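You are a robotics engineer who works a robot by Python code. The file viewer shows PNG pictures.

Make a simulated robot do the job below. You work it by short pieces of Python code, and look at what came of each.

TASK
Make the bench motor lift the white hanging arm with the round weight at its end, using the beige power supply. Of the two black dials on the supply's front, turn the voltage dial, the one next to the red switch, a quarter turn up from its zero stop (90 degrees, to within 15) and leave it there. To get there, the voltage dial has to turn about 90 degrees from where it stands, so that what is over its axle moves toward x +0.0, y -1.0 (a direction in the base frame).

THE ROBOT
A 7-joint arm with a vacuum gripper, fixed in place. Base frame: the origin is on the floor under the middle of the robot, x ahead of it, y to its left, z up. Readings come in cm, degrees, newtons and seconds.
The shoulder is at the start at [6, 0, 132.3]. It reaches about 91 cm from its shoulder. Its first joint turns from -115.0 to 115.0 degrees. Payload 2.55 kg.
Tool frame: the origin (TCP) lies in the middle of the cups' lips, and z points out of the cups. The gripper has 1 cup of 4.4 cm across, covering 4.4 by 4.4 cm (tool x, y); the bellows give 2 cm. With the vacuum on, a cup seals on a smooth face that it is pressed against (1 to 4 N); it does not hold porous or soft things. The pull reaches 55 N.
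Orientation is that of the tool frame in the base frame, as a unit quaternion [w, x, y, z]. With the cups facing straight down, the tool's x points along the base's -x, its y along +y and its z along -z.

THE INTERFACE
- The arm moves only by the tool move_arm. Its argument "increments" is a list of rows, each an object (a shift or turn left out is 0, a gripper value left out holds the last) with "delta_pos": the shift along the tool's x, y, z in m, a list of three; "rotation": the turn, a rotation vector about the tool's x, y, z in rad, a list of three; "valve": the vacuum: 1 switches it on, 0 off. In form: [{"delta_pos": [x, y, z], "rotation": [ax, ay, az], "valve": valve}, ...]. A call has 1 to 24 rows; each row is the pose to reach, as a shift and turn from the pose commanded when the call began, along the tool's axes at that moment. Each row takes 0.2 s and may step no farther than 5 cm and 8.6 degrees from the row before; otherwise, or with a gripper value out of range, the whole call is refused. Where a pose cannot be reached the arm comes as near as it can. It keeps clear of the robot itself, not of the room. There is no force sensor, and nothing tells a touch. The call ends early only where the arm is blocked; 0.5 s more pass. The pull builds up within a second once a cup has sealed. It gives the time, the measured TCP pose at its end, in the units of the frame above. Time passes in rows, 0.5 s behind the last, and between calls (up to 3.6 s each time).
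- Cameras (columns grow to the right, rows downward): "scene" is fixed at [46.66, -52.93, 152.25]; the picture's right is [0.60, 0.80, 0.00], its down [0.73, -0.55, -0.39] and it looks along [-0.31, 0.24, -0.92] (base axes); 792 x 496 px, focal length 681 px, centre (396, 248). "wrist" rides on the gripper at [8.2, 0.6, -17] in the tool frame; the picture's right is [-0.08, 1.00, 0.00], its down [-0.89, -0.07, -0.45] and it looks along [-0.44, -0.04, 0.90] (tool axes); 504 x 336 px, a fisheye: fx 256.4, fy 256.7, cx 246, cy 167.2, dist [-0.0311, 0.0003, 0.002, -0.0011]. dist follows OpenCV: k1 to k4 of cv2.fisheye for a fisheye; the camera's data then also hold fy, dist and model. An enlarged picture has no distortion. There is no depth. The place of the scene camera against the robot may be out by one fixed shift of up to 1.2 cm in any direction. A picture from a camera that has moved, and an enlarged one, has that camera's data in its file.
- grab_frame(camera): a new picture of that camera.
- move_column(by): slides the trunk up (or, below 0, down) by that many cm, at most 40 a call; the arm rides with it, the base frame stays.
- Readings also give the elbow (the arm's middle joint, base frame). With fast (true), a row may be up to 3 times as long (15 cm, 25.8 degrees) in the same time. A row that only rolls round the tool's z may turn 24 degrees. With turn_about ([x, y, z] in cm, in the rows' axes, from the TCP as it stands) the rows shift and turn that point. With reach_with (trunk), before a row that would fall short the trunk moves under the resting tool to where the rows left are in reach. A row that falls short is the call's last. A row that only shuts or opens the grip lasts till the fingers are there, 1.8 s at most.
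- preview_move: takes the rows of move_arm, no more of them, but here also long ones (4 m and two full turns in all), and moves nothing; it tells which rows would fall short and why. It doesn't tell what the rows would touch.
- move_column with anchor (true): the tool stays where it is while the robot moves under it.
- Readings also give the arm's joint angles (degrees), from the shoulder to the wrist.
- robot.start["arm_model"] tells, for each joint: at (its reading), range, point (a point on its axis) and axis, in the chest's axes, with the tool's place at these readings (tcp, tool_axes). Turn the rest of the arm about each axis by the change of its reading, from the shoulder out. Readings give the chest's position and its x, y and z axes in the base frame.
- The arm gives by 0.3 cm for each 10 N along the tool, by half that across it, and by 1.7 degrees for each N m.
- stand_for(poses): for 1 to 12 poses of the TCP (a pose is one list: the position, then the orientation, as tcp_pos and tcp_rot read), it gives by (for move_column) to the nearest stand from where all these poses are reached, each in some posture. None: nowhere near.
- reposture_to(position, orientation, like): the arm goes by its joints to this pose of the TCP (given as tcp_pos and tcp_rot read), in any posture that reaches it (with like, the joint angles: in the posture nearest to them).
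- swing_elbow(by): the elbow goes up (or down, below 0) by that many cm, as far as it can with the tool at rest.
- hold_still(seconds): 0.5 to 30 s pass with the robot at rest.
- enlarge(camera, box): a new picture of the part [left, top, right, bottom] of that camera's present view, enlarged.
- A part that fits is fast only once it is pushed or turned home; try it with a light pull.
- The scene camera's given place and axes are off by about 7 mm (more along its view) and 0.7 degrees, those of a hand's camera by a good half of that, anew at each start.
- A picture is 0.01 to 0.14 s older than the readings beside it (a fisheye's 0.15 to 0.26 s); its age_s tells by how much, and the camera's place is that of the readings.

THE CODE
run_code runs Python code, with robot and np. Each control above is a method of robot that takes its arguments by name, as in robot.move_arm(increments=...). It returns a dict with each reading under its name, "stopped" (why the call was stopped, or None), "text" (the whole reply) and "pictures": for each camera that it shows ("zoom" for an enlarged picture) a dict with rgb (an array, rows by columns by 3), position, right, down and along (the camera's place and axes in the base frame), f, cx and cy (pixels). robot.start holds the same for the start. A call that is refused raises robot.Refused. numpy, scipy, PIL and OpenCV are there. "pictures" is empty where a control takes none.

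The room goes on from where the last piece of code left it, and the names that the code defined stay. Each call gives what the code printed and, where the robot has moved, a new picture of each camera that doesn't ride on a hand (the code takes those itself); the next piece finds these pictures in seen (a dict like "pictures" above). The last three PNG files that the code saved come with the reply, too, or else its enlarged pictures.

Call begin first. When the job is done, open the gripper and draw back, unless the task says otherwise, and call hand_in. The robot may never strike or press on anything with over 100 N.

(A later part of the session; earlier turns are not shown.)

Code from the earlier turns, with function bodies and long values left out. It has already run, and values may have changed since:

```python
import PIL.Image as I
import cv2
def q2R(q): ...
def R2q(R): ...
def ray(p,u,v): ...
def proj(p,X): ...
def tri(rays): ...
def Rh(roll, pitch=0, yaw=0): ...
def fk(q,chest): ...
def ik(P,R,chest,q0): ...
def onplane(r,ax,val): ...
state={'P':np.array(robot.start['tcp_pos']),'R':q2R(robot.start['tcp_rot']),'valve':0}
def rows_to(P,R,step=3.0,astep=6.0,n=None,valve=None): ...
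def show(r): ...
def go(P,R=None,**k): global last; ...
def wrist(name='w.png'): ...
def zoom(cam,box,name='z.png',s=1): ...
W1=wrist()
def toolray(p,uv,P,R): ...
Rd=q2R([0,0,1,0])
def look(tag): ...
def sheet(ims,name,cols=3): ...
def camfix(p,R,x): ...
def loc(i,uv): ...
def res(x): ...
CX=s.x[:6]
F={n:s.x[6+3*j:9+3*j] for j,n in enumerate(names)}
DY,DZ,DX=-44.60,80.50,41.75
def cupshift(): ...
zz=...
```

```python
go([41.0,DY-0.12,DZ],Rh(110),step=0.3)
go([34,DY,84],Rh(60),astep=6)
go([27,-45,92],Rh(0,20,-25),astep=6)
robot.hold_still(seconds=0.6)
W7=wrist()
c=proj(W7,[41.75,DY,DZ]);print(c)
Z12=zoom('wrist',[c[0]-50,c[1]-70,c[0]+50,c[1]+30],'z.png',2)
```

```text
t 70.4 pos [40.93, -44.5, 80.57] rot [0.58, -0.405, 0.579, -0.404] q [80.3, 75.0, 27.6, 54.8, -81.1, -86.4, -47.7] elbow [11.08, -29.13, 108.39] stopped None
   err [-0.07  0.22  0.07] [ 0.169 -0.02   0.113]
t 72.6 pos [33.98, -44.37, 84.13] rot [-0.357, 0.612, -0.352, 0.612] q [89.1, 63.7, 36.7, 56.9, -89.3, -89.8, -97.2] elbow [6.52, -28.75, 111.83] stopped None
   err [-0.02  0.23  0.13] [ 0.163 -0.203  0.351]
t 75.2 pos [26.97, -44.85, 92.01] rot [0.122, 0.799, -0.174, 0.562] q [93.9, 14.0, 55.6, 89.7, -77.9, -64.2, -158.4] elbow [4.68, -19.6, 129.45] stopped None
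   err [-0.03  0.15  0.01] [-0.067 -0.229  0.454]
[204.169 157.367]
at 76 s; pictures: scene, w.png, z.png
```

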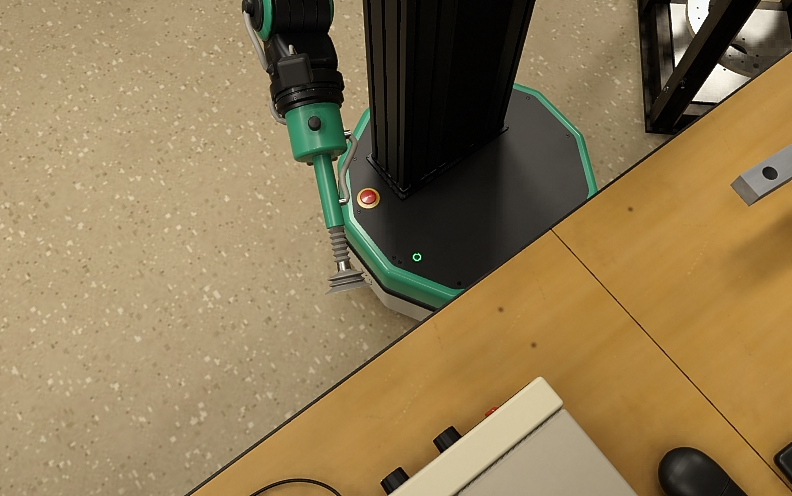

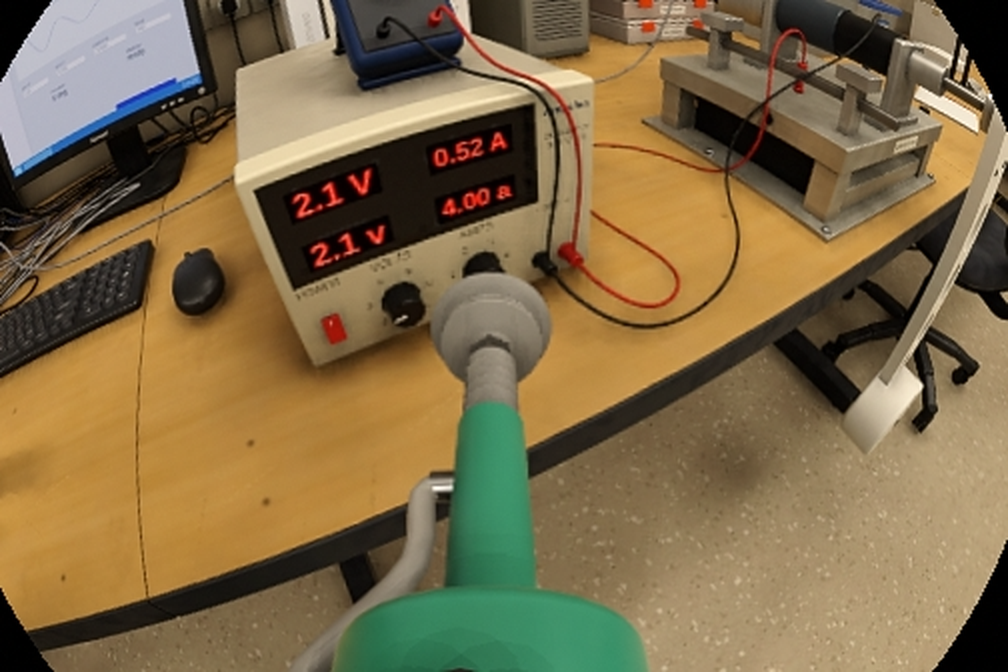

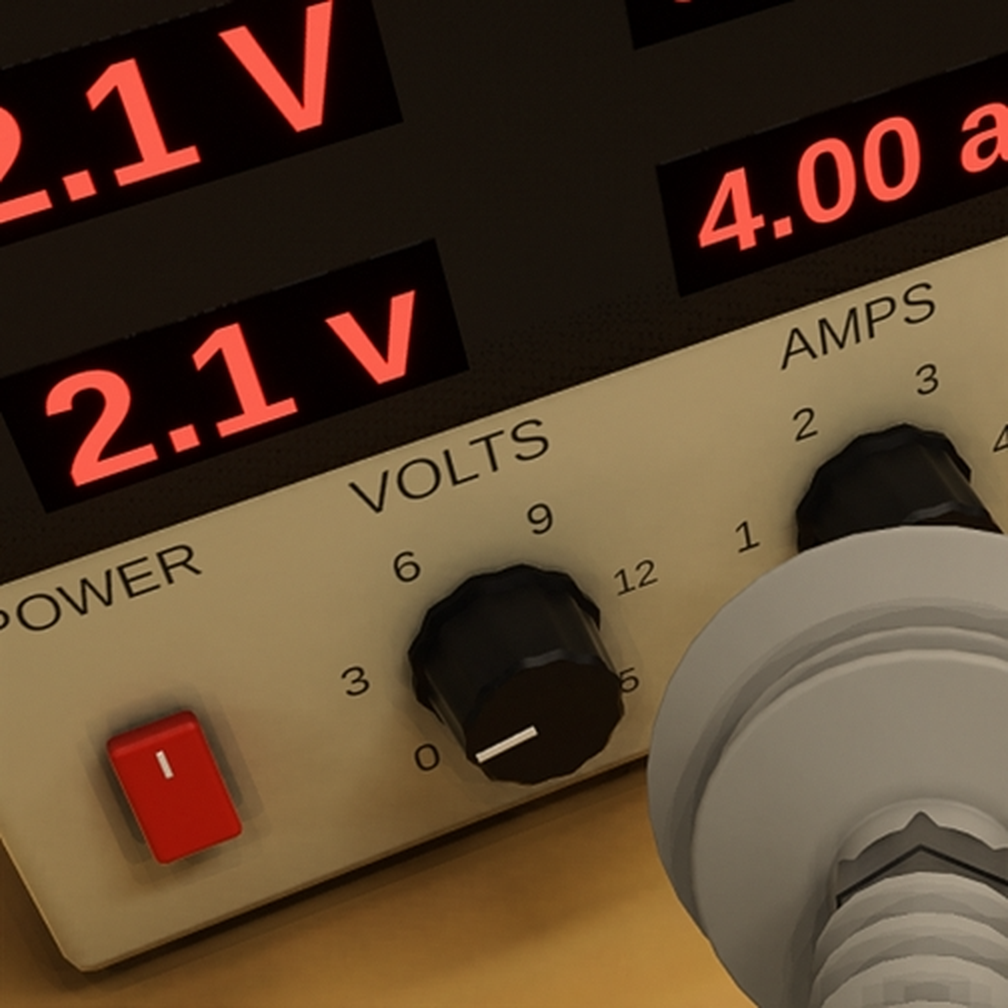

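```python
def ptr(zz,R,u1,u2):
    c=camfix(zz,R,CX);a=onplane(ray(c,*u1),0,DX);b=onplane(ray(c,*u2),0,DX);d=b-a
    return np.degrees(np.arctan2(-d[1],d[2]))+135,a,b
print(ptr(Z12,state['R'],(536/2,731/2),(478/2,758/2)))
d=F['pout']-F['pin'];print('zero',np.degrees(np.arctan2(-d[1],d[2]))+135)
w7=camfix(W7,state['R'],CX)
for xx in (22,23.5,25):
    print(xx,'now: arm end',onplane(ray(w7,884/2,380/2),0,xx),'top',onplane(ray(w7,1000/2,120/2),0,xx),'weight',onplane(ray(w7,882/2,410/2),0,xx-2.5))
    w1=camfix(W1,Rd,CX)
    print('   before: arm end',onplane(ray(w1,189/2,233/2),0,xx),'top',onplane(ray(w1,5/2,350/2),0,xx))
```

```text
(np.float64(39.12986704507138), array([ 41.75 , -44.54 ,  80.335]), array([ 41.75 , -43.567,  80.235]))
zero -0.0795434523830636
22 now: arm end [ 22.    -97.365  59.981] top [ 22.    -91.119  98.265] weight [ 19.5   -95.648  57.455]
   before: arm end [  22.    -101.397   56.188] top [  22.    -103.97    95.233]
23.5 now: arm end [  23.5   -108.806   50.817] top [  23.5   -101.305   96.792] weight [  21.    -112.33    42.914]
   before: arm end [  23.5   -107.361   47.887] top [  23.5   -110.246   91.663]
25 now: arm end [  25.    -120.247   41.654] top [  25.    -111.491   95.32 ] weight [  22.5   -129.012   28.374]
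   before: arm end [  25.    -113.325   39.585] top [  25.    -116.522   88.093]
at 76 s; pictures: none, as the robot has not moved
```

```python
go([33,DY,84],Rh(60),astep=6)
go([39.5,DY-0.15,DZ],Rh(60),step=1.0)
go([42.4,DY-0.15,DZ],Rh(60),step=0.3)
go([43.95,DY-0.15,DZ-0.03],Rh(60),step=0.15)
assert 43.95-last['tcp_pos'][0]<0.42
go([43.95,DY-0.15,DZ-0.03],Rh(100),astep=2.0)
robot.hold_still(seconds=0.6)
W5=wrist()
Z8=zoom('scene',[250,290,530,480],'z.png')
```

```text
t 78.4 pos [32.73, -44.57, 83.93] rot [-0.357, 0.613, -0.352, 0.611] q [90.5, 66.1, 36.3, 54.5, -90.8, -90.3, -96.8] elbow [5.43, -28.92, 111.8] stopped None
   err [-0.27  0.03 -0.07] [ 0.163 -0.062  0.432]
t 80.4 pos [39.46, -44.4, 80.66] rot [-0.356, 0.613, -0.352, 0.611] q [82.1, 74.7, 33.6, 47.8, -83.0, -86.9, -96.2] elbow [9.93, -28.92, 108.18] stopped None
   err [-0.04  0.35  0.16] [ 0.093 -0.022  0.362]
t 82.7 pos [42.46, -44.69, 80.57] rot [-0.356, 0.613, -0.352, 0.611] q [78.5, 75.8, 32.6, 46.5, -79.8, -85.2, -95.3] elbow [11.5, -28.29, 108.11] stopped None
   err [0.06 0.06 0.07] [ 0.093 -0.022  0.362]
t 85.1 pos [43.83, -44.64, 80.51] rot [-0.355, 0.613, -0.352, 0.611] q [76.7, 76.5, 32.2, 45.7, -78.2, -84.3, -95.0] elbow [12.96, -28.16, 107.67] stopped None
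   err [-0.12  0.11  0.04] [0.023 0.019 0.292]
t 89.5 pos [43.77, -44.43, 80.45] rot [0.54, -0.457, 0.541, -0.455] q [76.7, 77.6, 28.1, 50.1, -78.0, -84.5, -56.7] elbow [12.82, -28.69, 107.9] stopped None
   err [-0.18  0.32 -0.02] [-0.306  0.166  0.072]
at 90 s; pictures: scene, w.png, z.png
```

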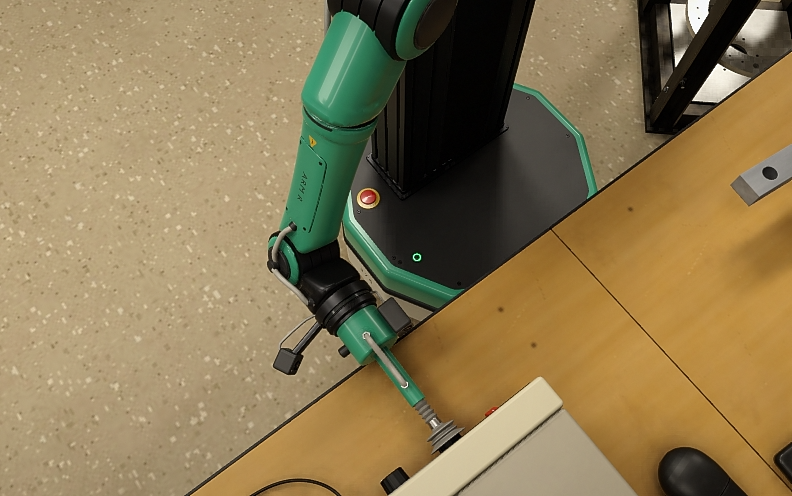

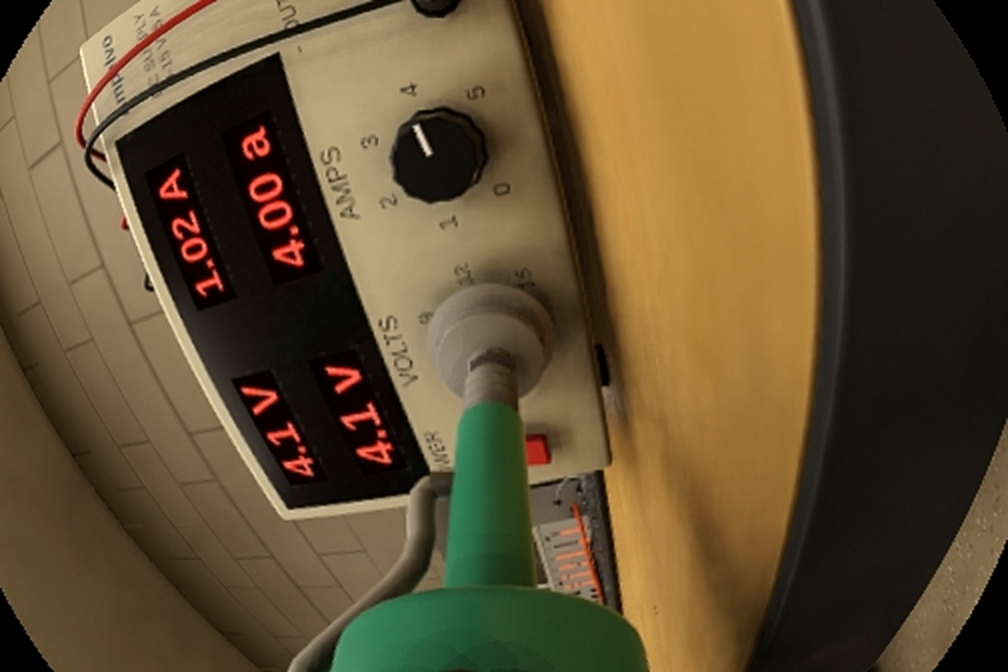

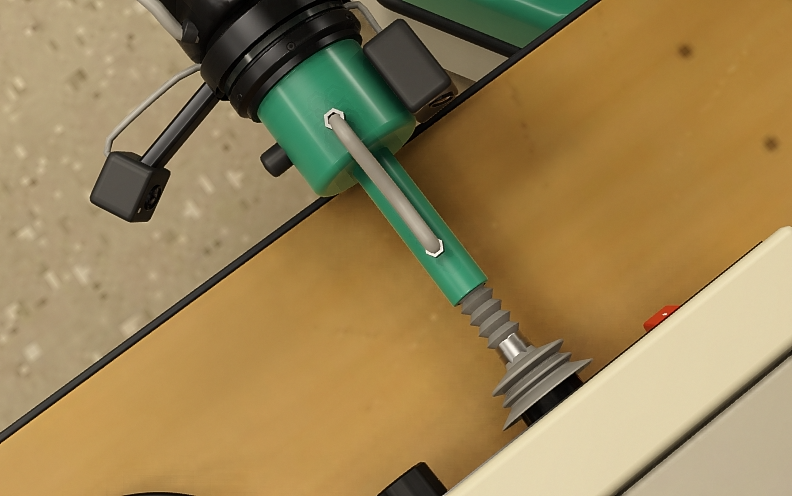

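```python
go([43.95,DY-0.15,DZ-0.03],Rh(117),astep=2.0)
robot.hold_still(seconds=0.6)
W5=wrist('w0.png')
go([41.0,DY-0.15,DZ],Rh(117),step=0.3)
go([34,DY,83],Rh(60),astep=6)
go([26,-44,81.5],Rh(0),astep=6)
robot.hold_still(seconds=0.6)
W8=wrist()
c=proj(W8,[41.75,DY,DZ]);print(c)
Z13=zoom('wrist',[c[0]-42,c[1]-60,c[0]+42,c[1]+24],'z.png',2)
```

```text
t 92.2 pos [43.68, -44.56, 80.45] rot [0.603, -0.371, 0.602, -0.37] q [76.8, 78.6, 26.1, 51.4, -78.0, -84.8, -39.9] elbow [12.71, -28.82, 107.69] stopped None
   err [-0.27  0.19 -0.02] [-0.178 -0.027  0.111]
t 95.1 pos [40.9, -44.65, 80.53] rot [0.603, -0.37, 0.602, -0.369] q [80.2, 77.6, 27.0, 52.5, -81.1, -86.3, -40.6] elbow [10.99, -29.24, 107.8] stopped None
   err [-0.1   0.1   0.03] [-0.04  -0.027  0.111]
t 97.5 pos [33.96, -44.45, 83.16] rot [-0.355, 0.613, -0.353, 0.611] q [89.1, 67.5, 37.0, 52.5, -89.4, -89.6, -97.0] elbow [6.5, -28.63, 110.72] stopped None
   err [-0.04  0.15  0.16] [0.093 0.059 0.221]
t 100.0 pos [25.9, -43.81, 81.52] rot [-0.003, 0.707, 0.002, 0.707] q [99.6, 68.9, 43.8, 41.7, -99.0, -94.2, -154.8] elbow [1.34, -27.51, 108.68] stopped None
   err [-0.1   0.19  0.02] [0.081 0.    0.405]
[252.131 119.392]
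at 101 s; pictures: scene, w0.png, w.png, z.png
```

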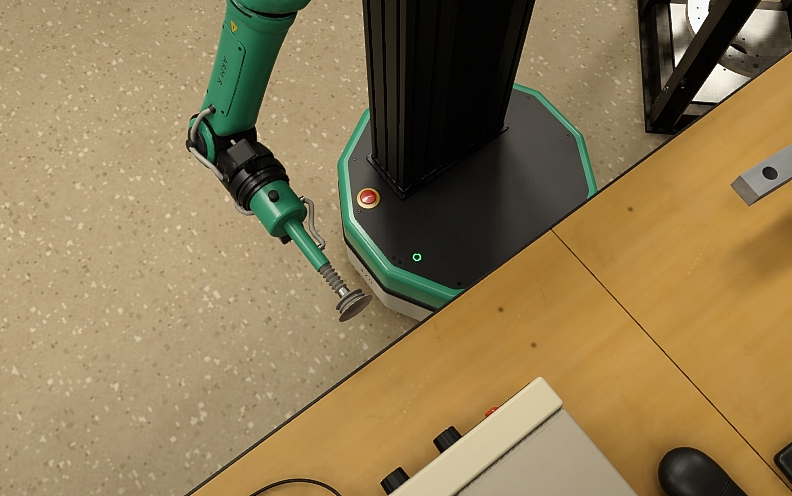

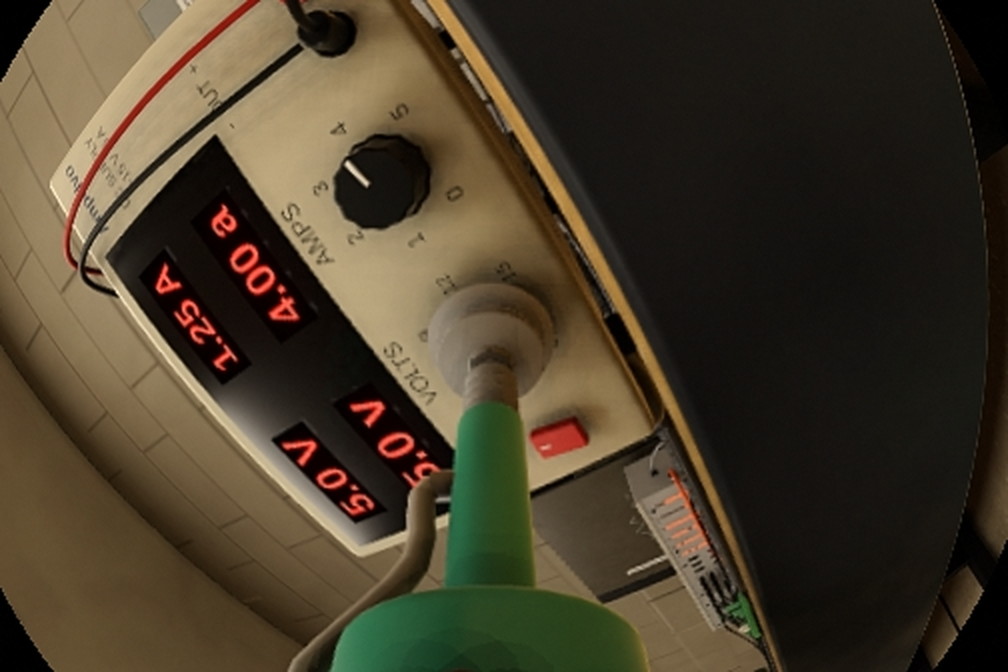

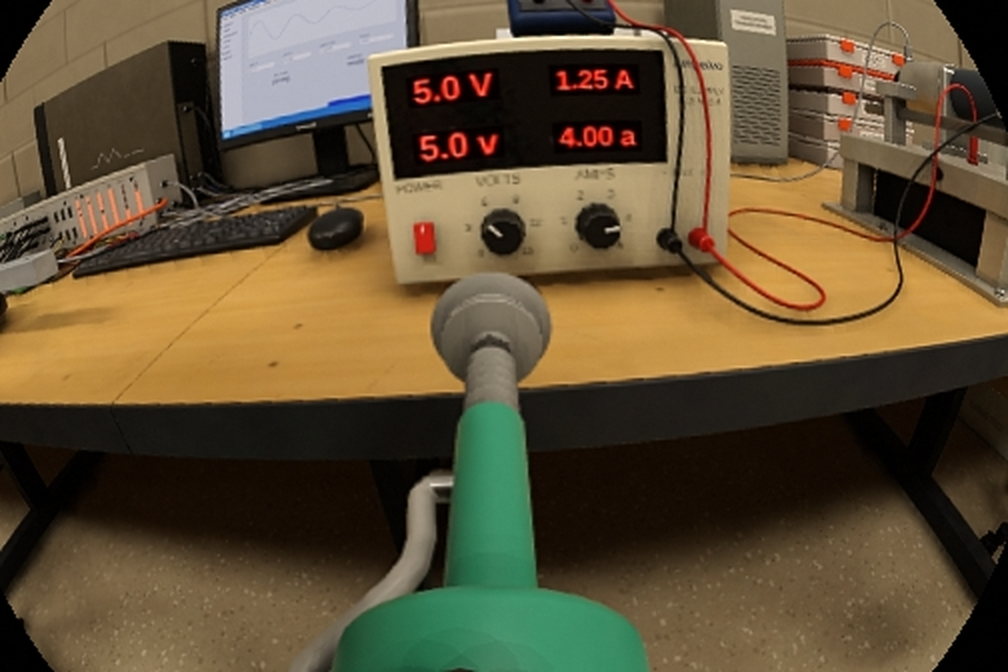

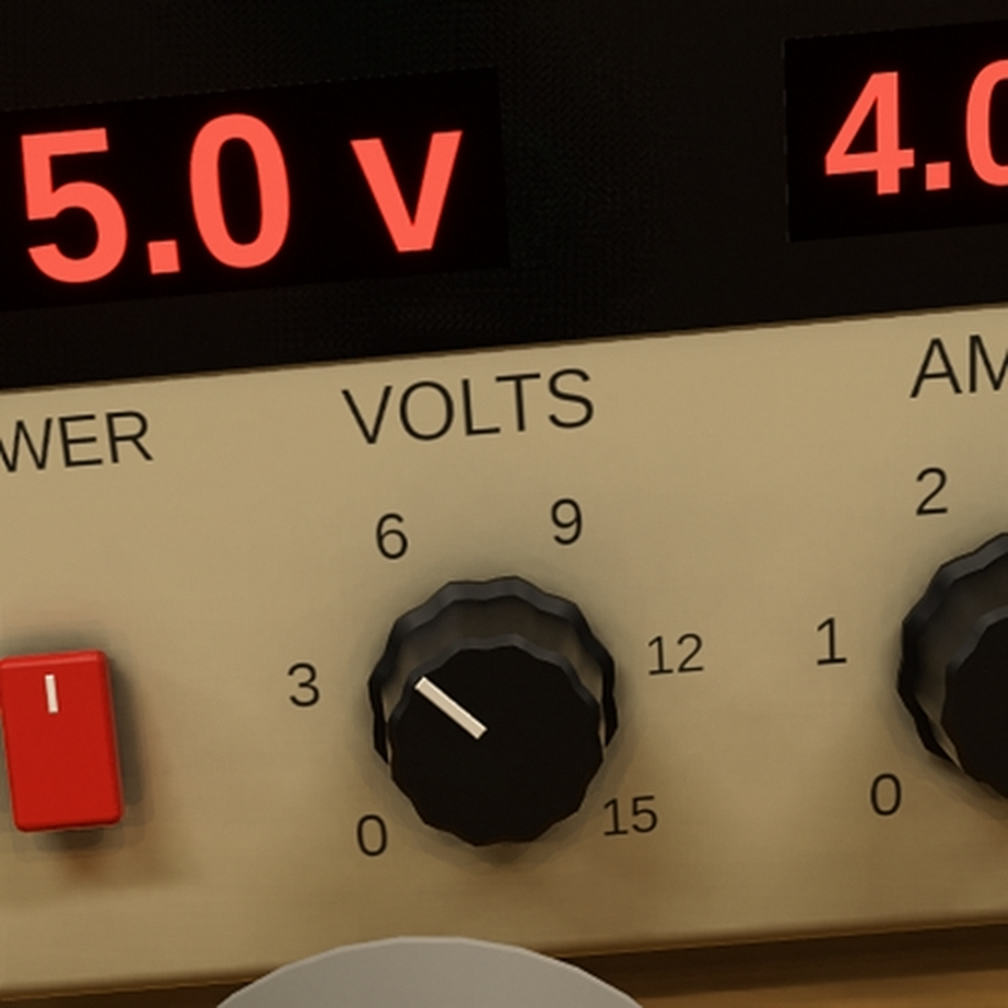

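```python
print(ptr(Z13,state['R'],(483/2,734/2),(420/2,681/2)))
go([27,-45,92],Rh(0,20,-25),astep=6)
robot.hold_still(seconds=3)
W9=wrist('w0.png')
go([24,-47,98],Rh(0,20,-50),astep=6,valve=0)
robot.hold_still(seconds=3)
W10=wrist()
```

```text
(np.float64(89.94530329877878), array([ 41.75 , -44.45 ,  80.705]), array([ 41.75 , -43.746,  81.407]))
t 103.0 pos [26.88, -45.02, 91.92] rot [0.122, 0.799, -0.176, 0.561] q [93.9, 11.2, 60.3, 86.4, -78.2, -63.8, -156.9] elbow [4.55, -19.17, 129.22] stopped None
   err [-0.12 -0.02 -0.08] [ 0.082 -0.166  0.256]
t 107.5 pos [24.05, -46.8, 98.06] rot [0.24, 0.743, -0.344, 0.522] q [86.9, -12.0, 62.8, 105.2, -46.4, -51.9, -161.6] elbow [6.5, -11.15, 134.8] stopped None
   err [0.05 0.2  0.06] [ 0.005 -0.183  0.413]
at 111 s; pictures: scene, w0.png, w.png
```

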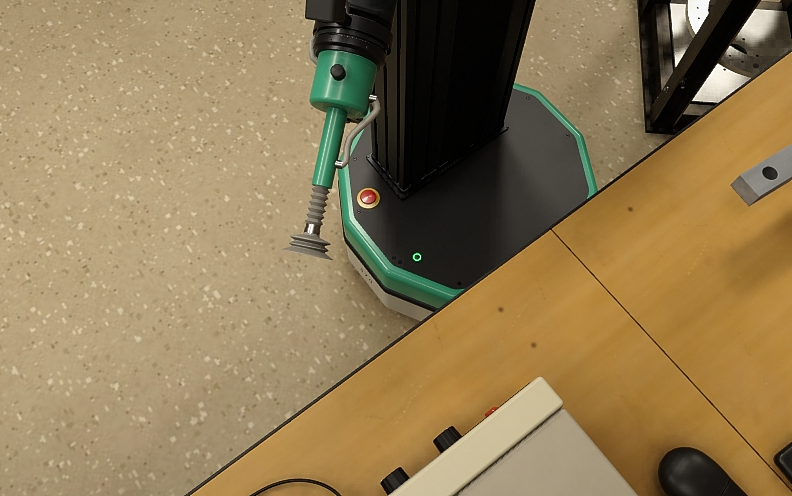

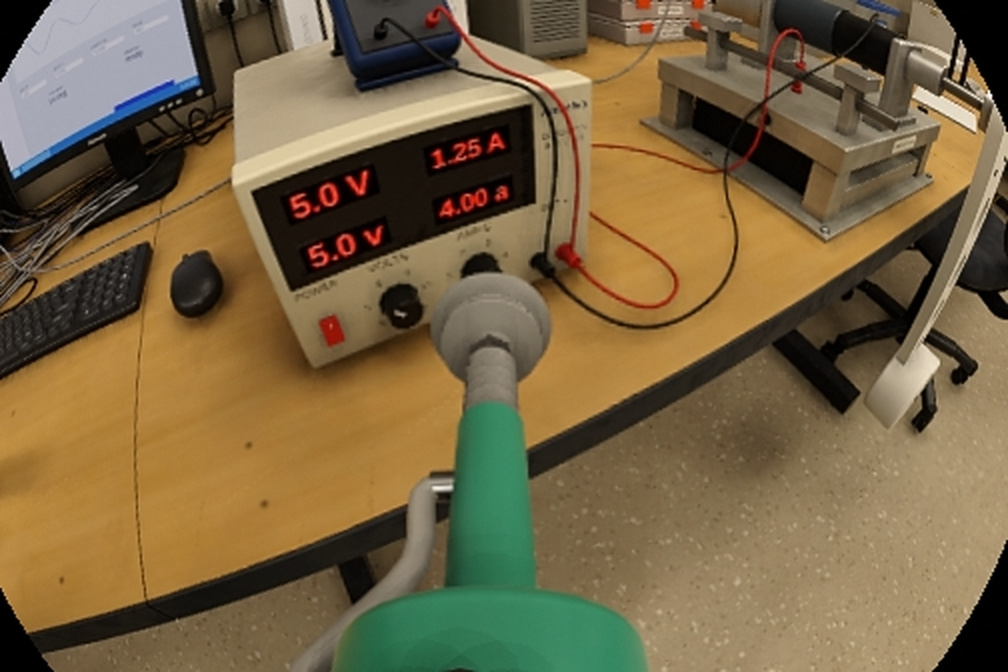

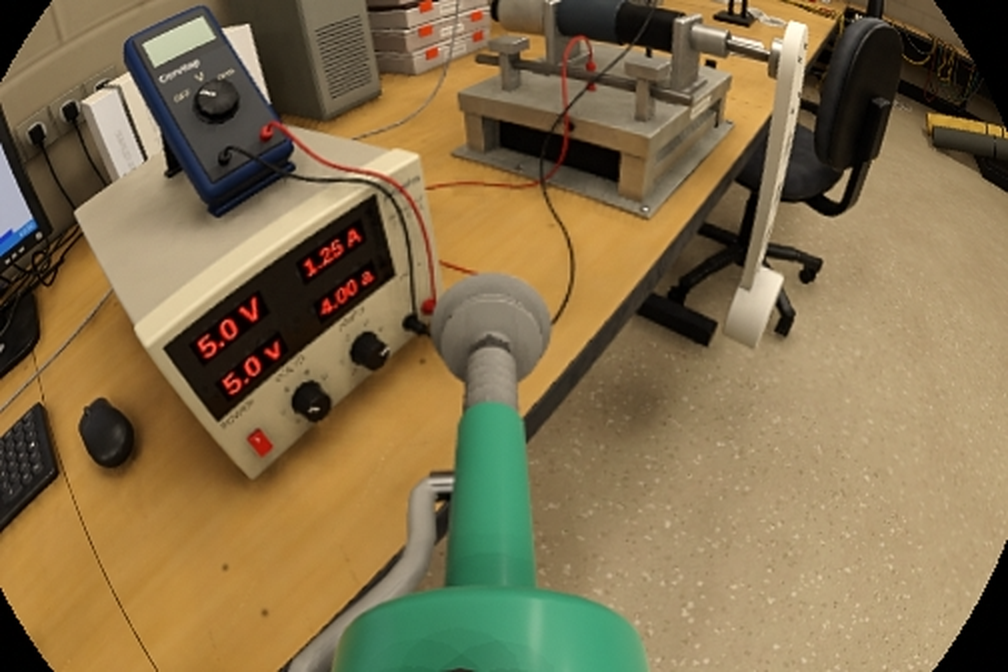

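```python
w9=camfix(W9,Rh(0,20,-25),CX);w10=camfix(W10,Rh(0,20,-50),CX)
xx=23.2
print('before',onplane(ray(w1,189/2,233/2),0,xx),'2.1V',onplane(ray(w7,884/2,380/2),0,xx),'5V',onplane(ray(w9,901/2,360/2),0,xx),onplane(ray(w10,746/2,288/2),0,xx))
print('5V tri',tri([ray(w9,901/2,360/2),ray(w10,746/2,288/2)]))
robot.hold_still(seconds=5)
W11=wrist()
a=W10['rgb'][120:185,350:405].astype(np.float32).mean(2);b=W11['rgb'][120:185,350:405].astype(np.float32).mean(2)
print(cv2.phaseCorrelate(a,b))
```

```text
before [  23.2   -106.168   49.547] 2.1V [  23.2   -106.517   52.65 ] 5V [  23.2   -113.695   52.598] [  23.2   -111.763   54.224]
5V tri (array([  23.755, -117.573,   49.774]), [0.09510959938284222, 0.0951095993828468])
((0.011671575297381054, -0.00168511823547135), 0.9985710027041259)
at 116 s; pictures: scene, w.png
```

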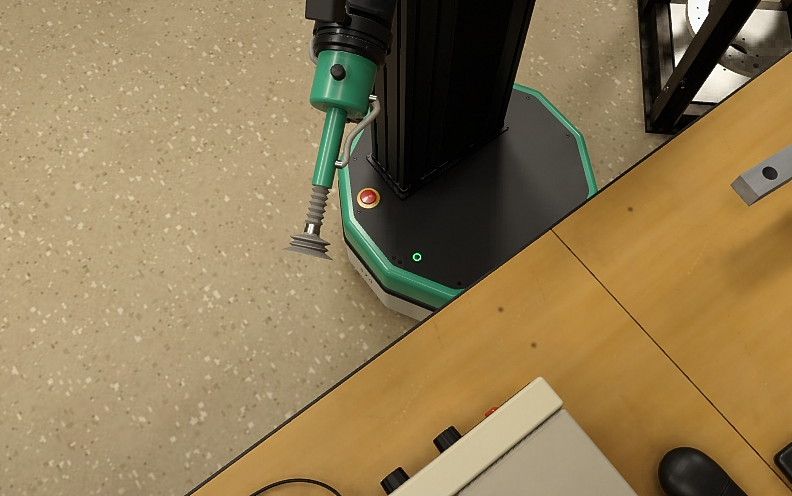

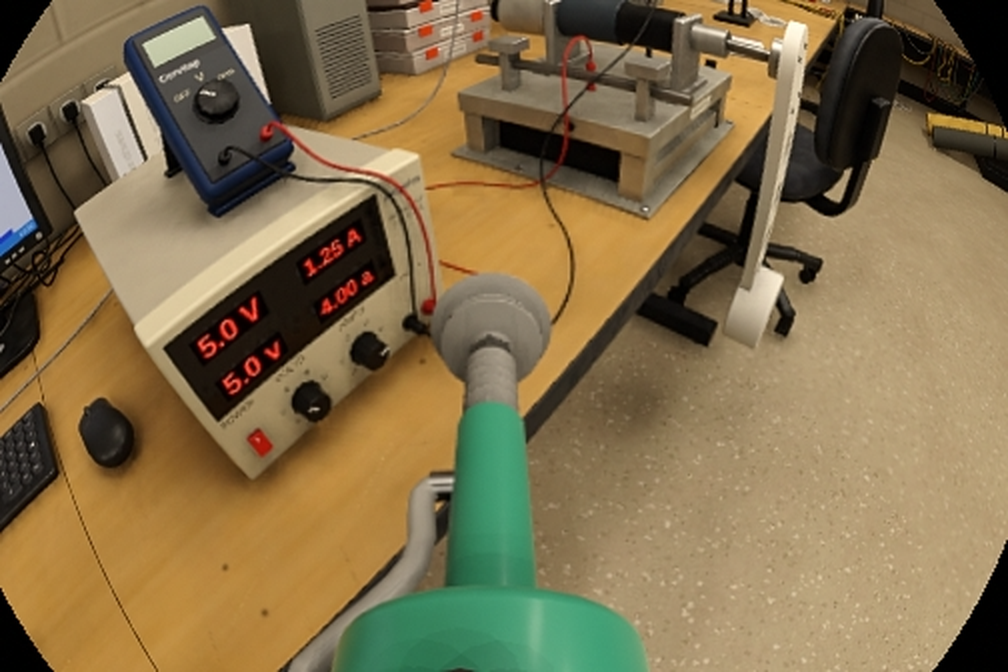

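Request:
hand_in()

```text
Handed in.
```

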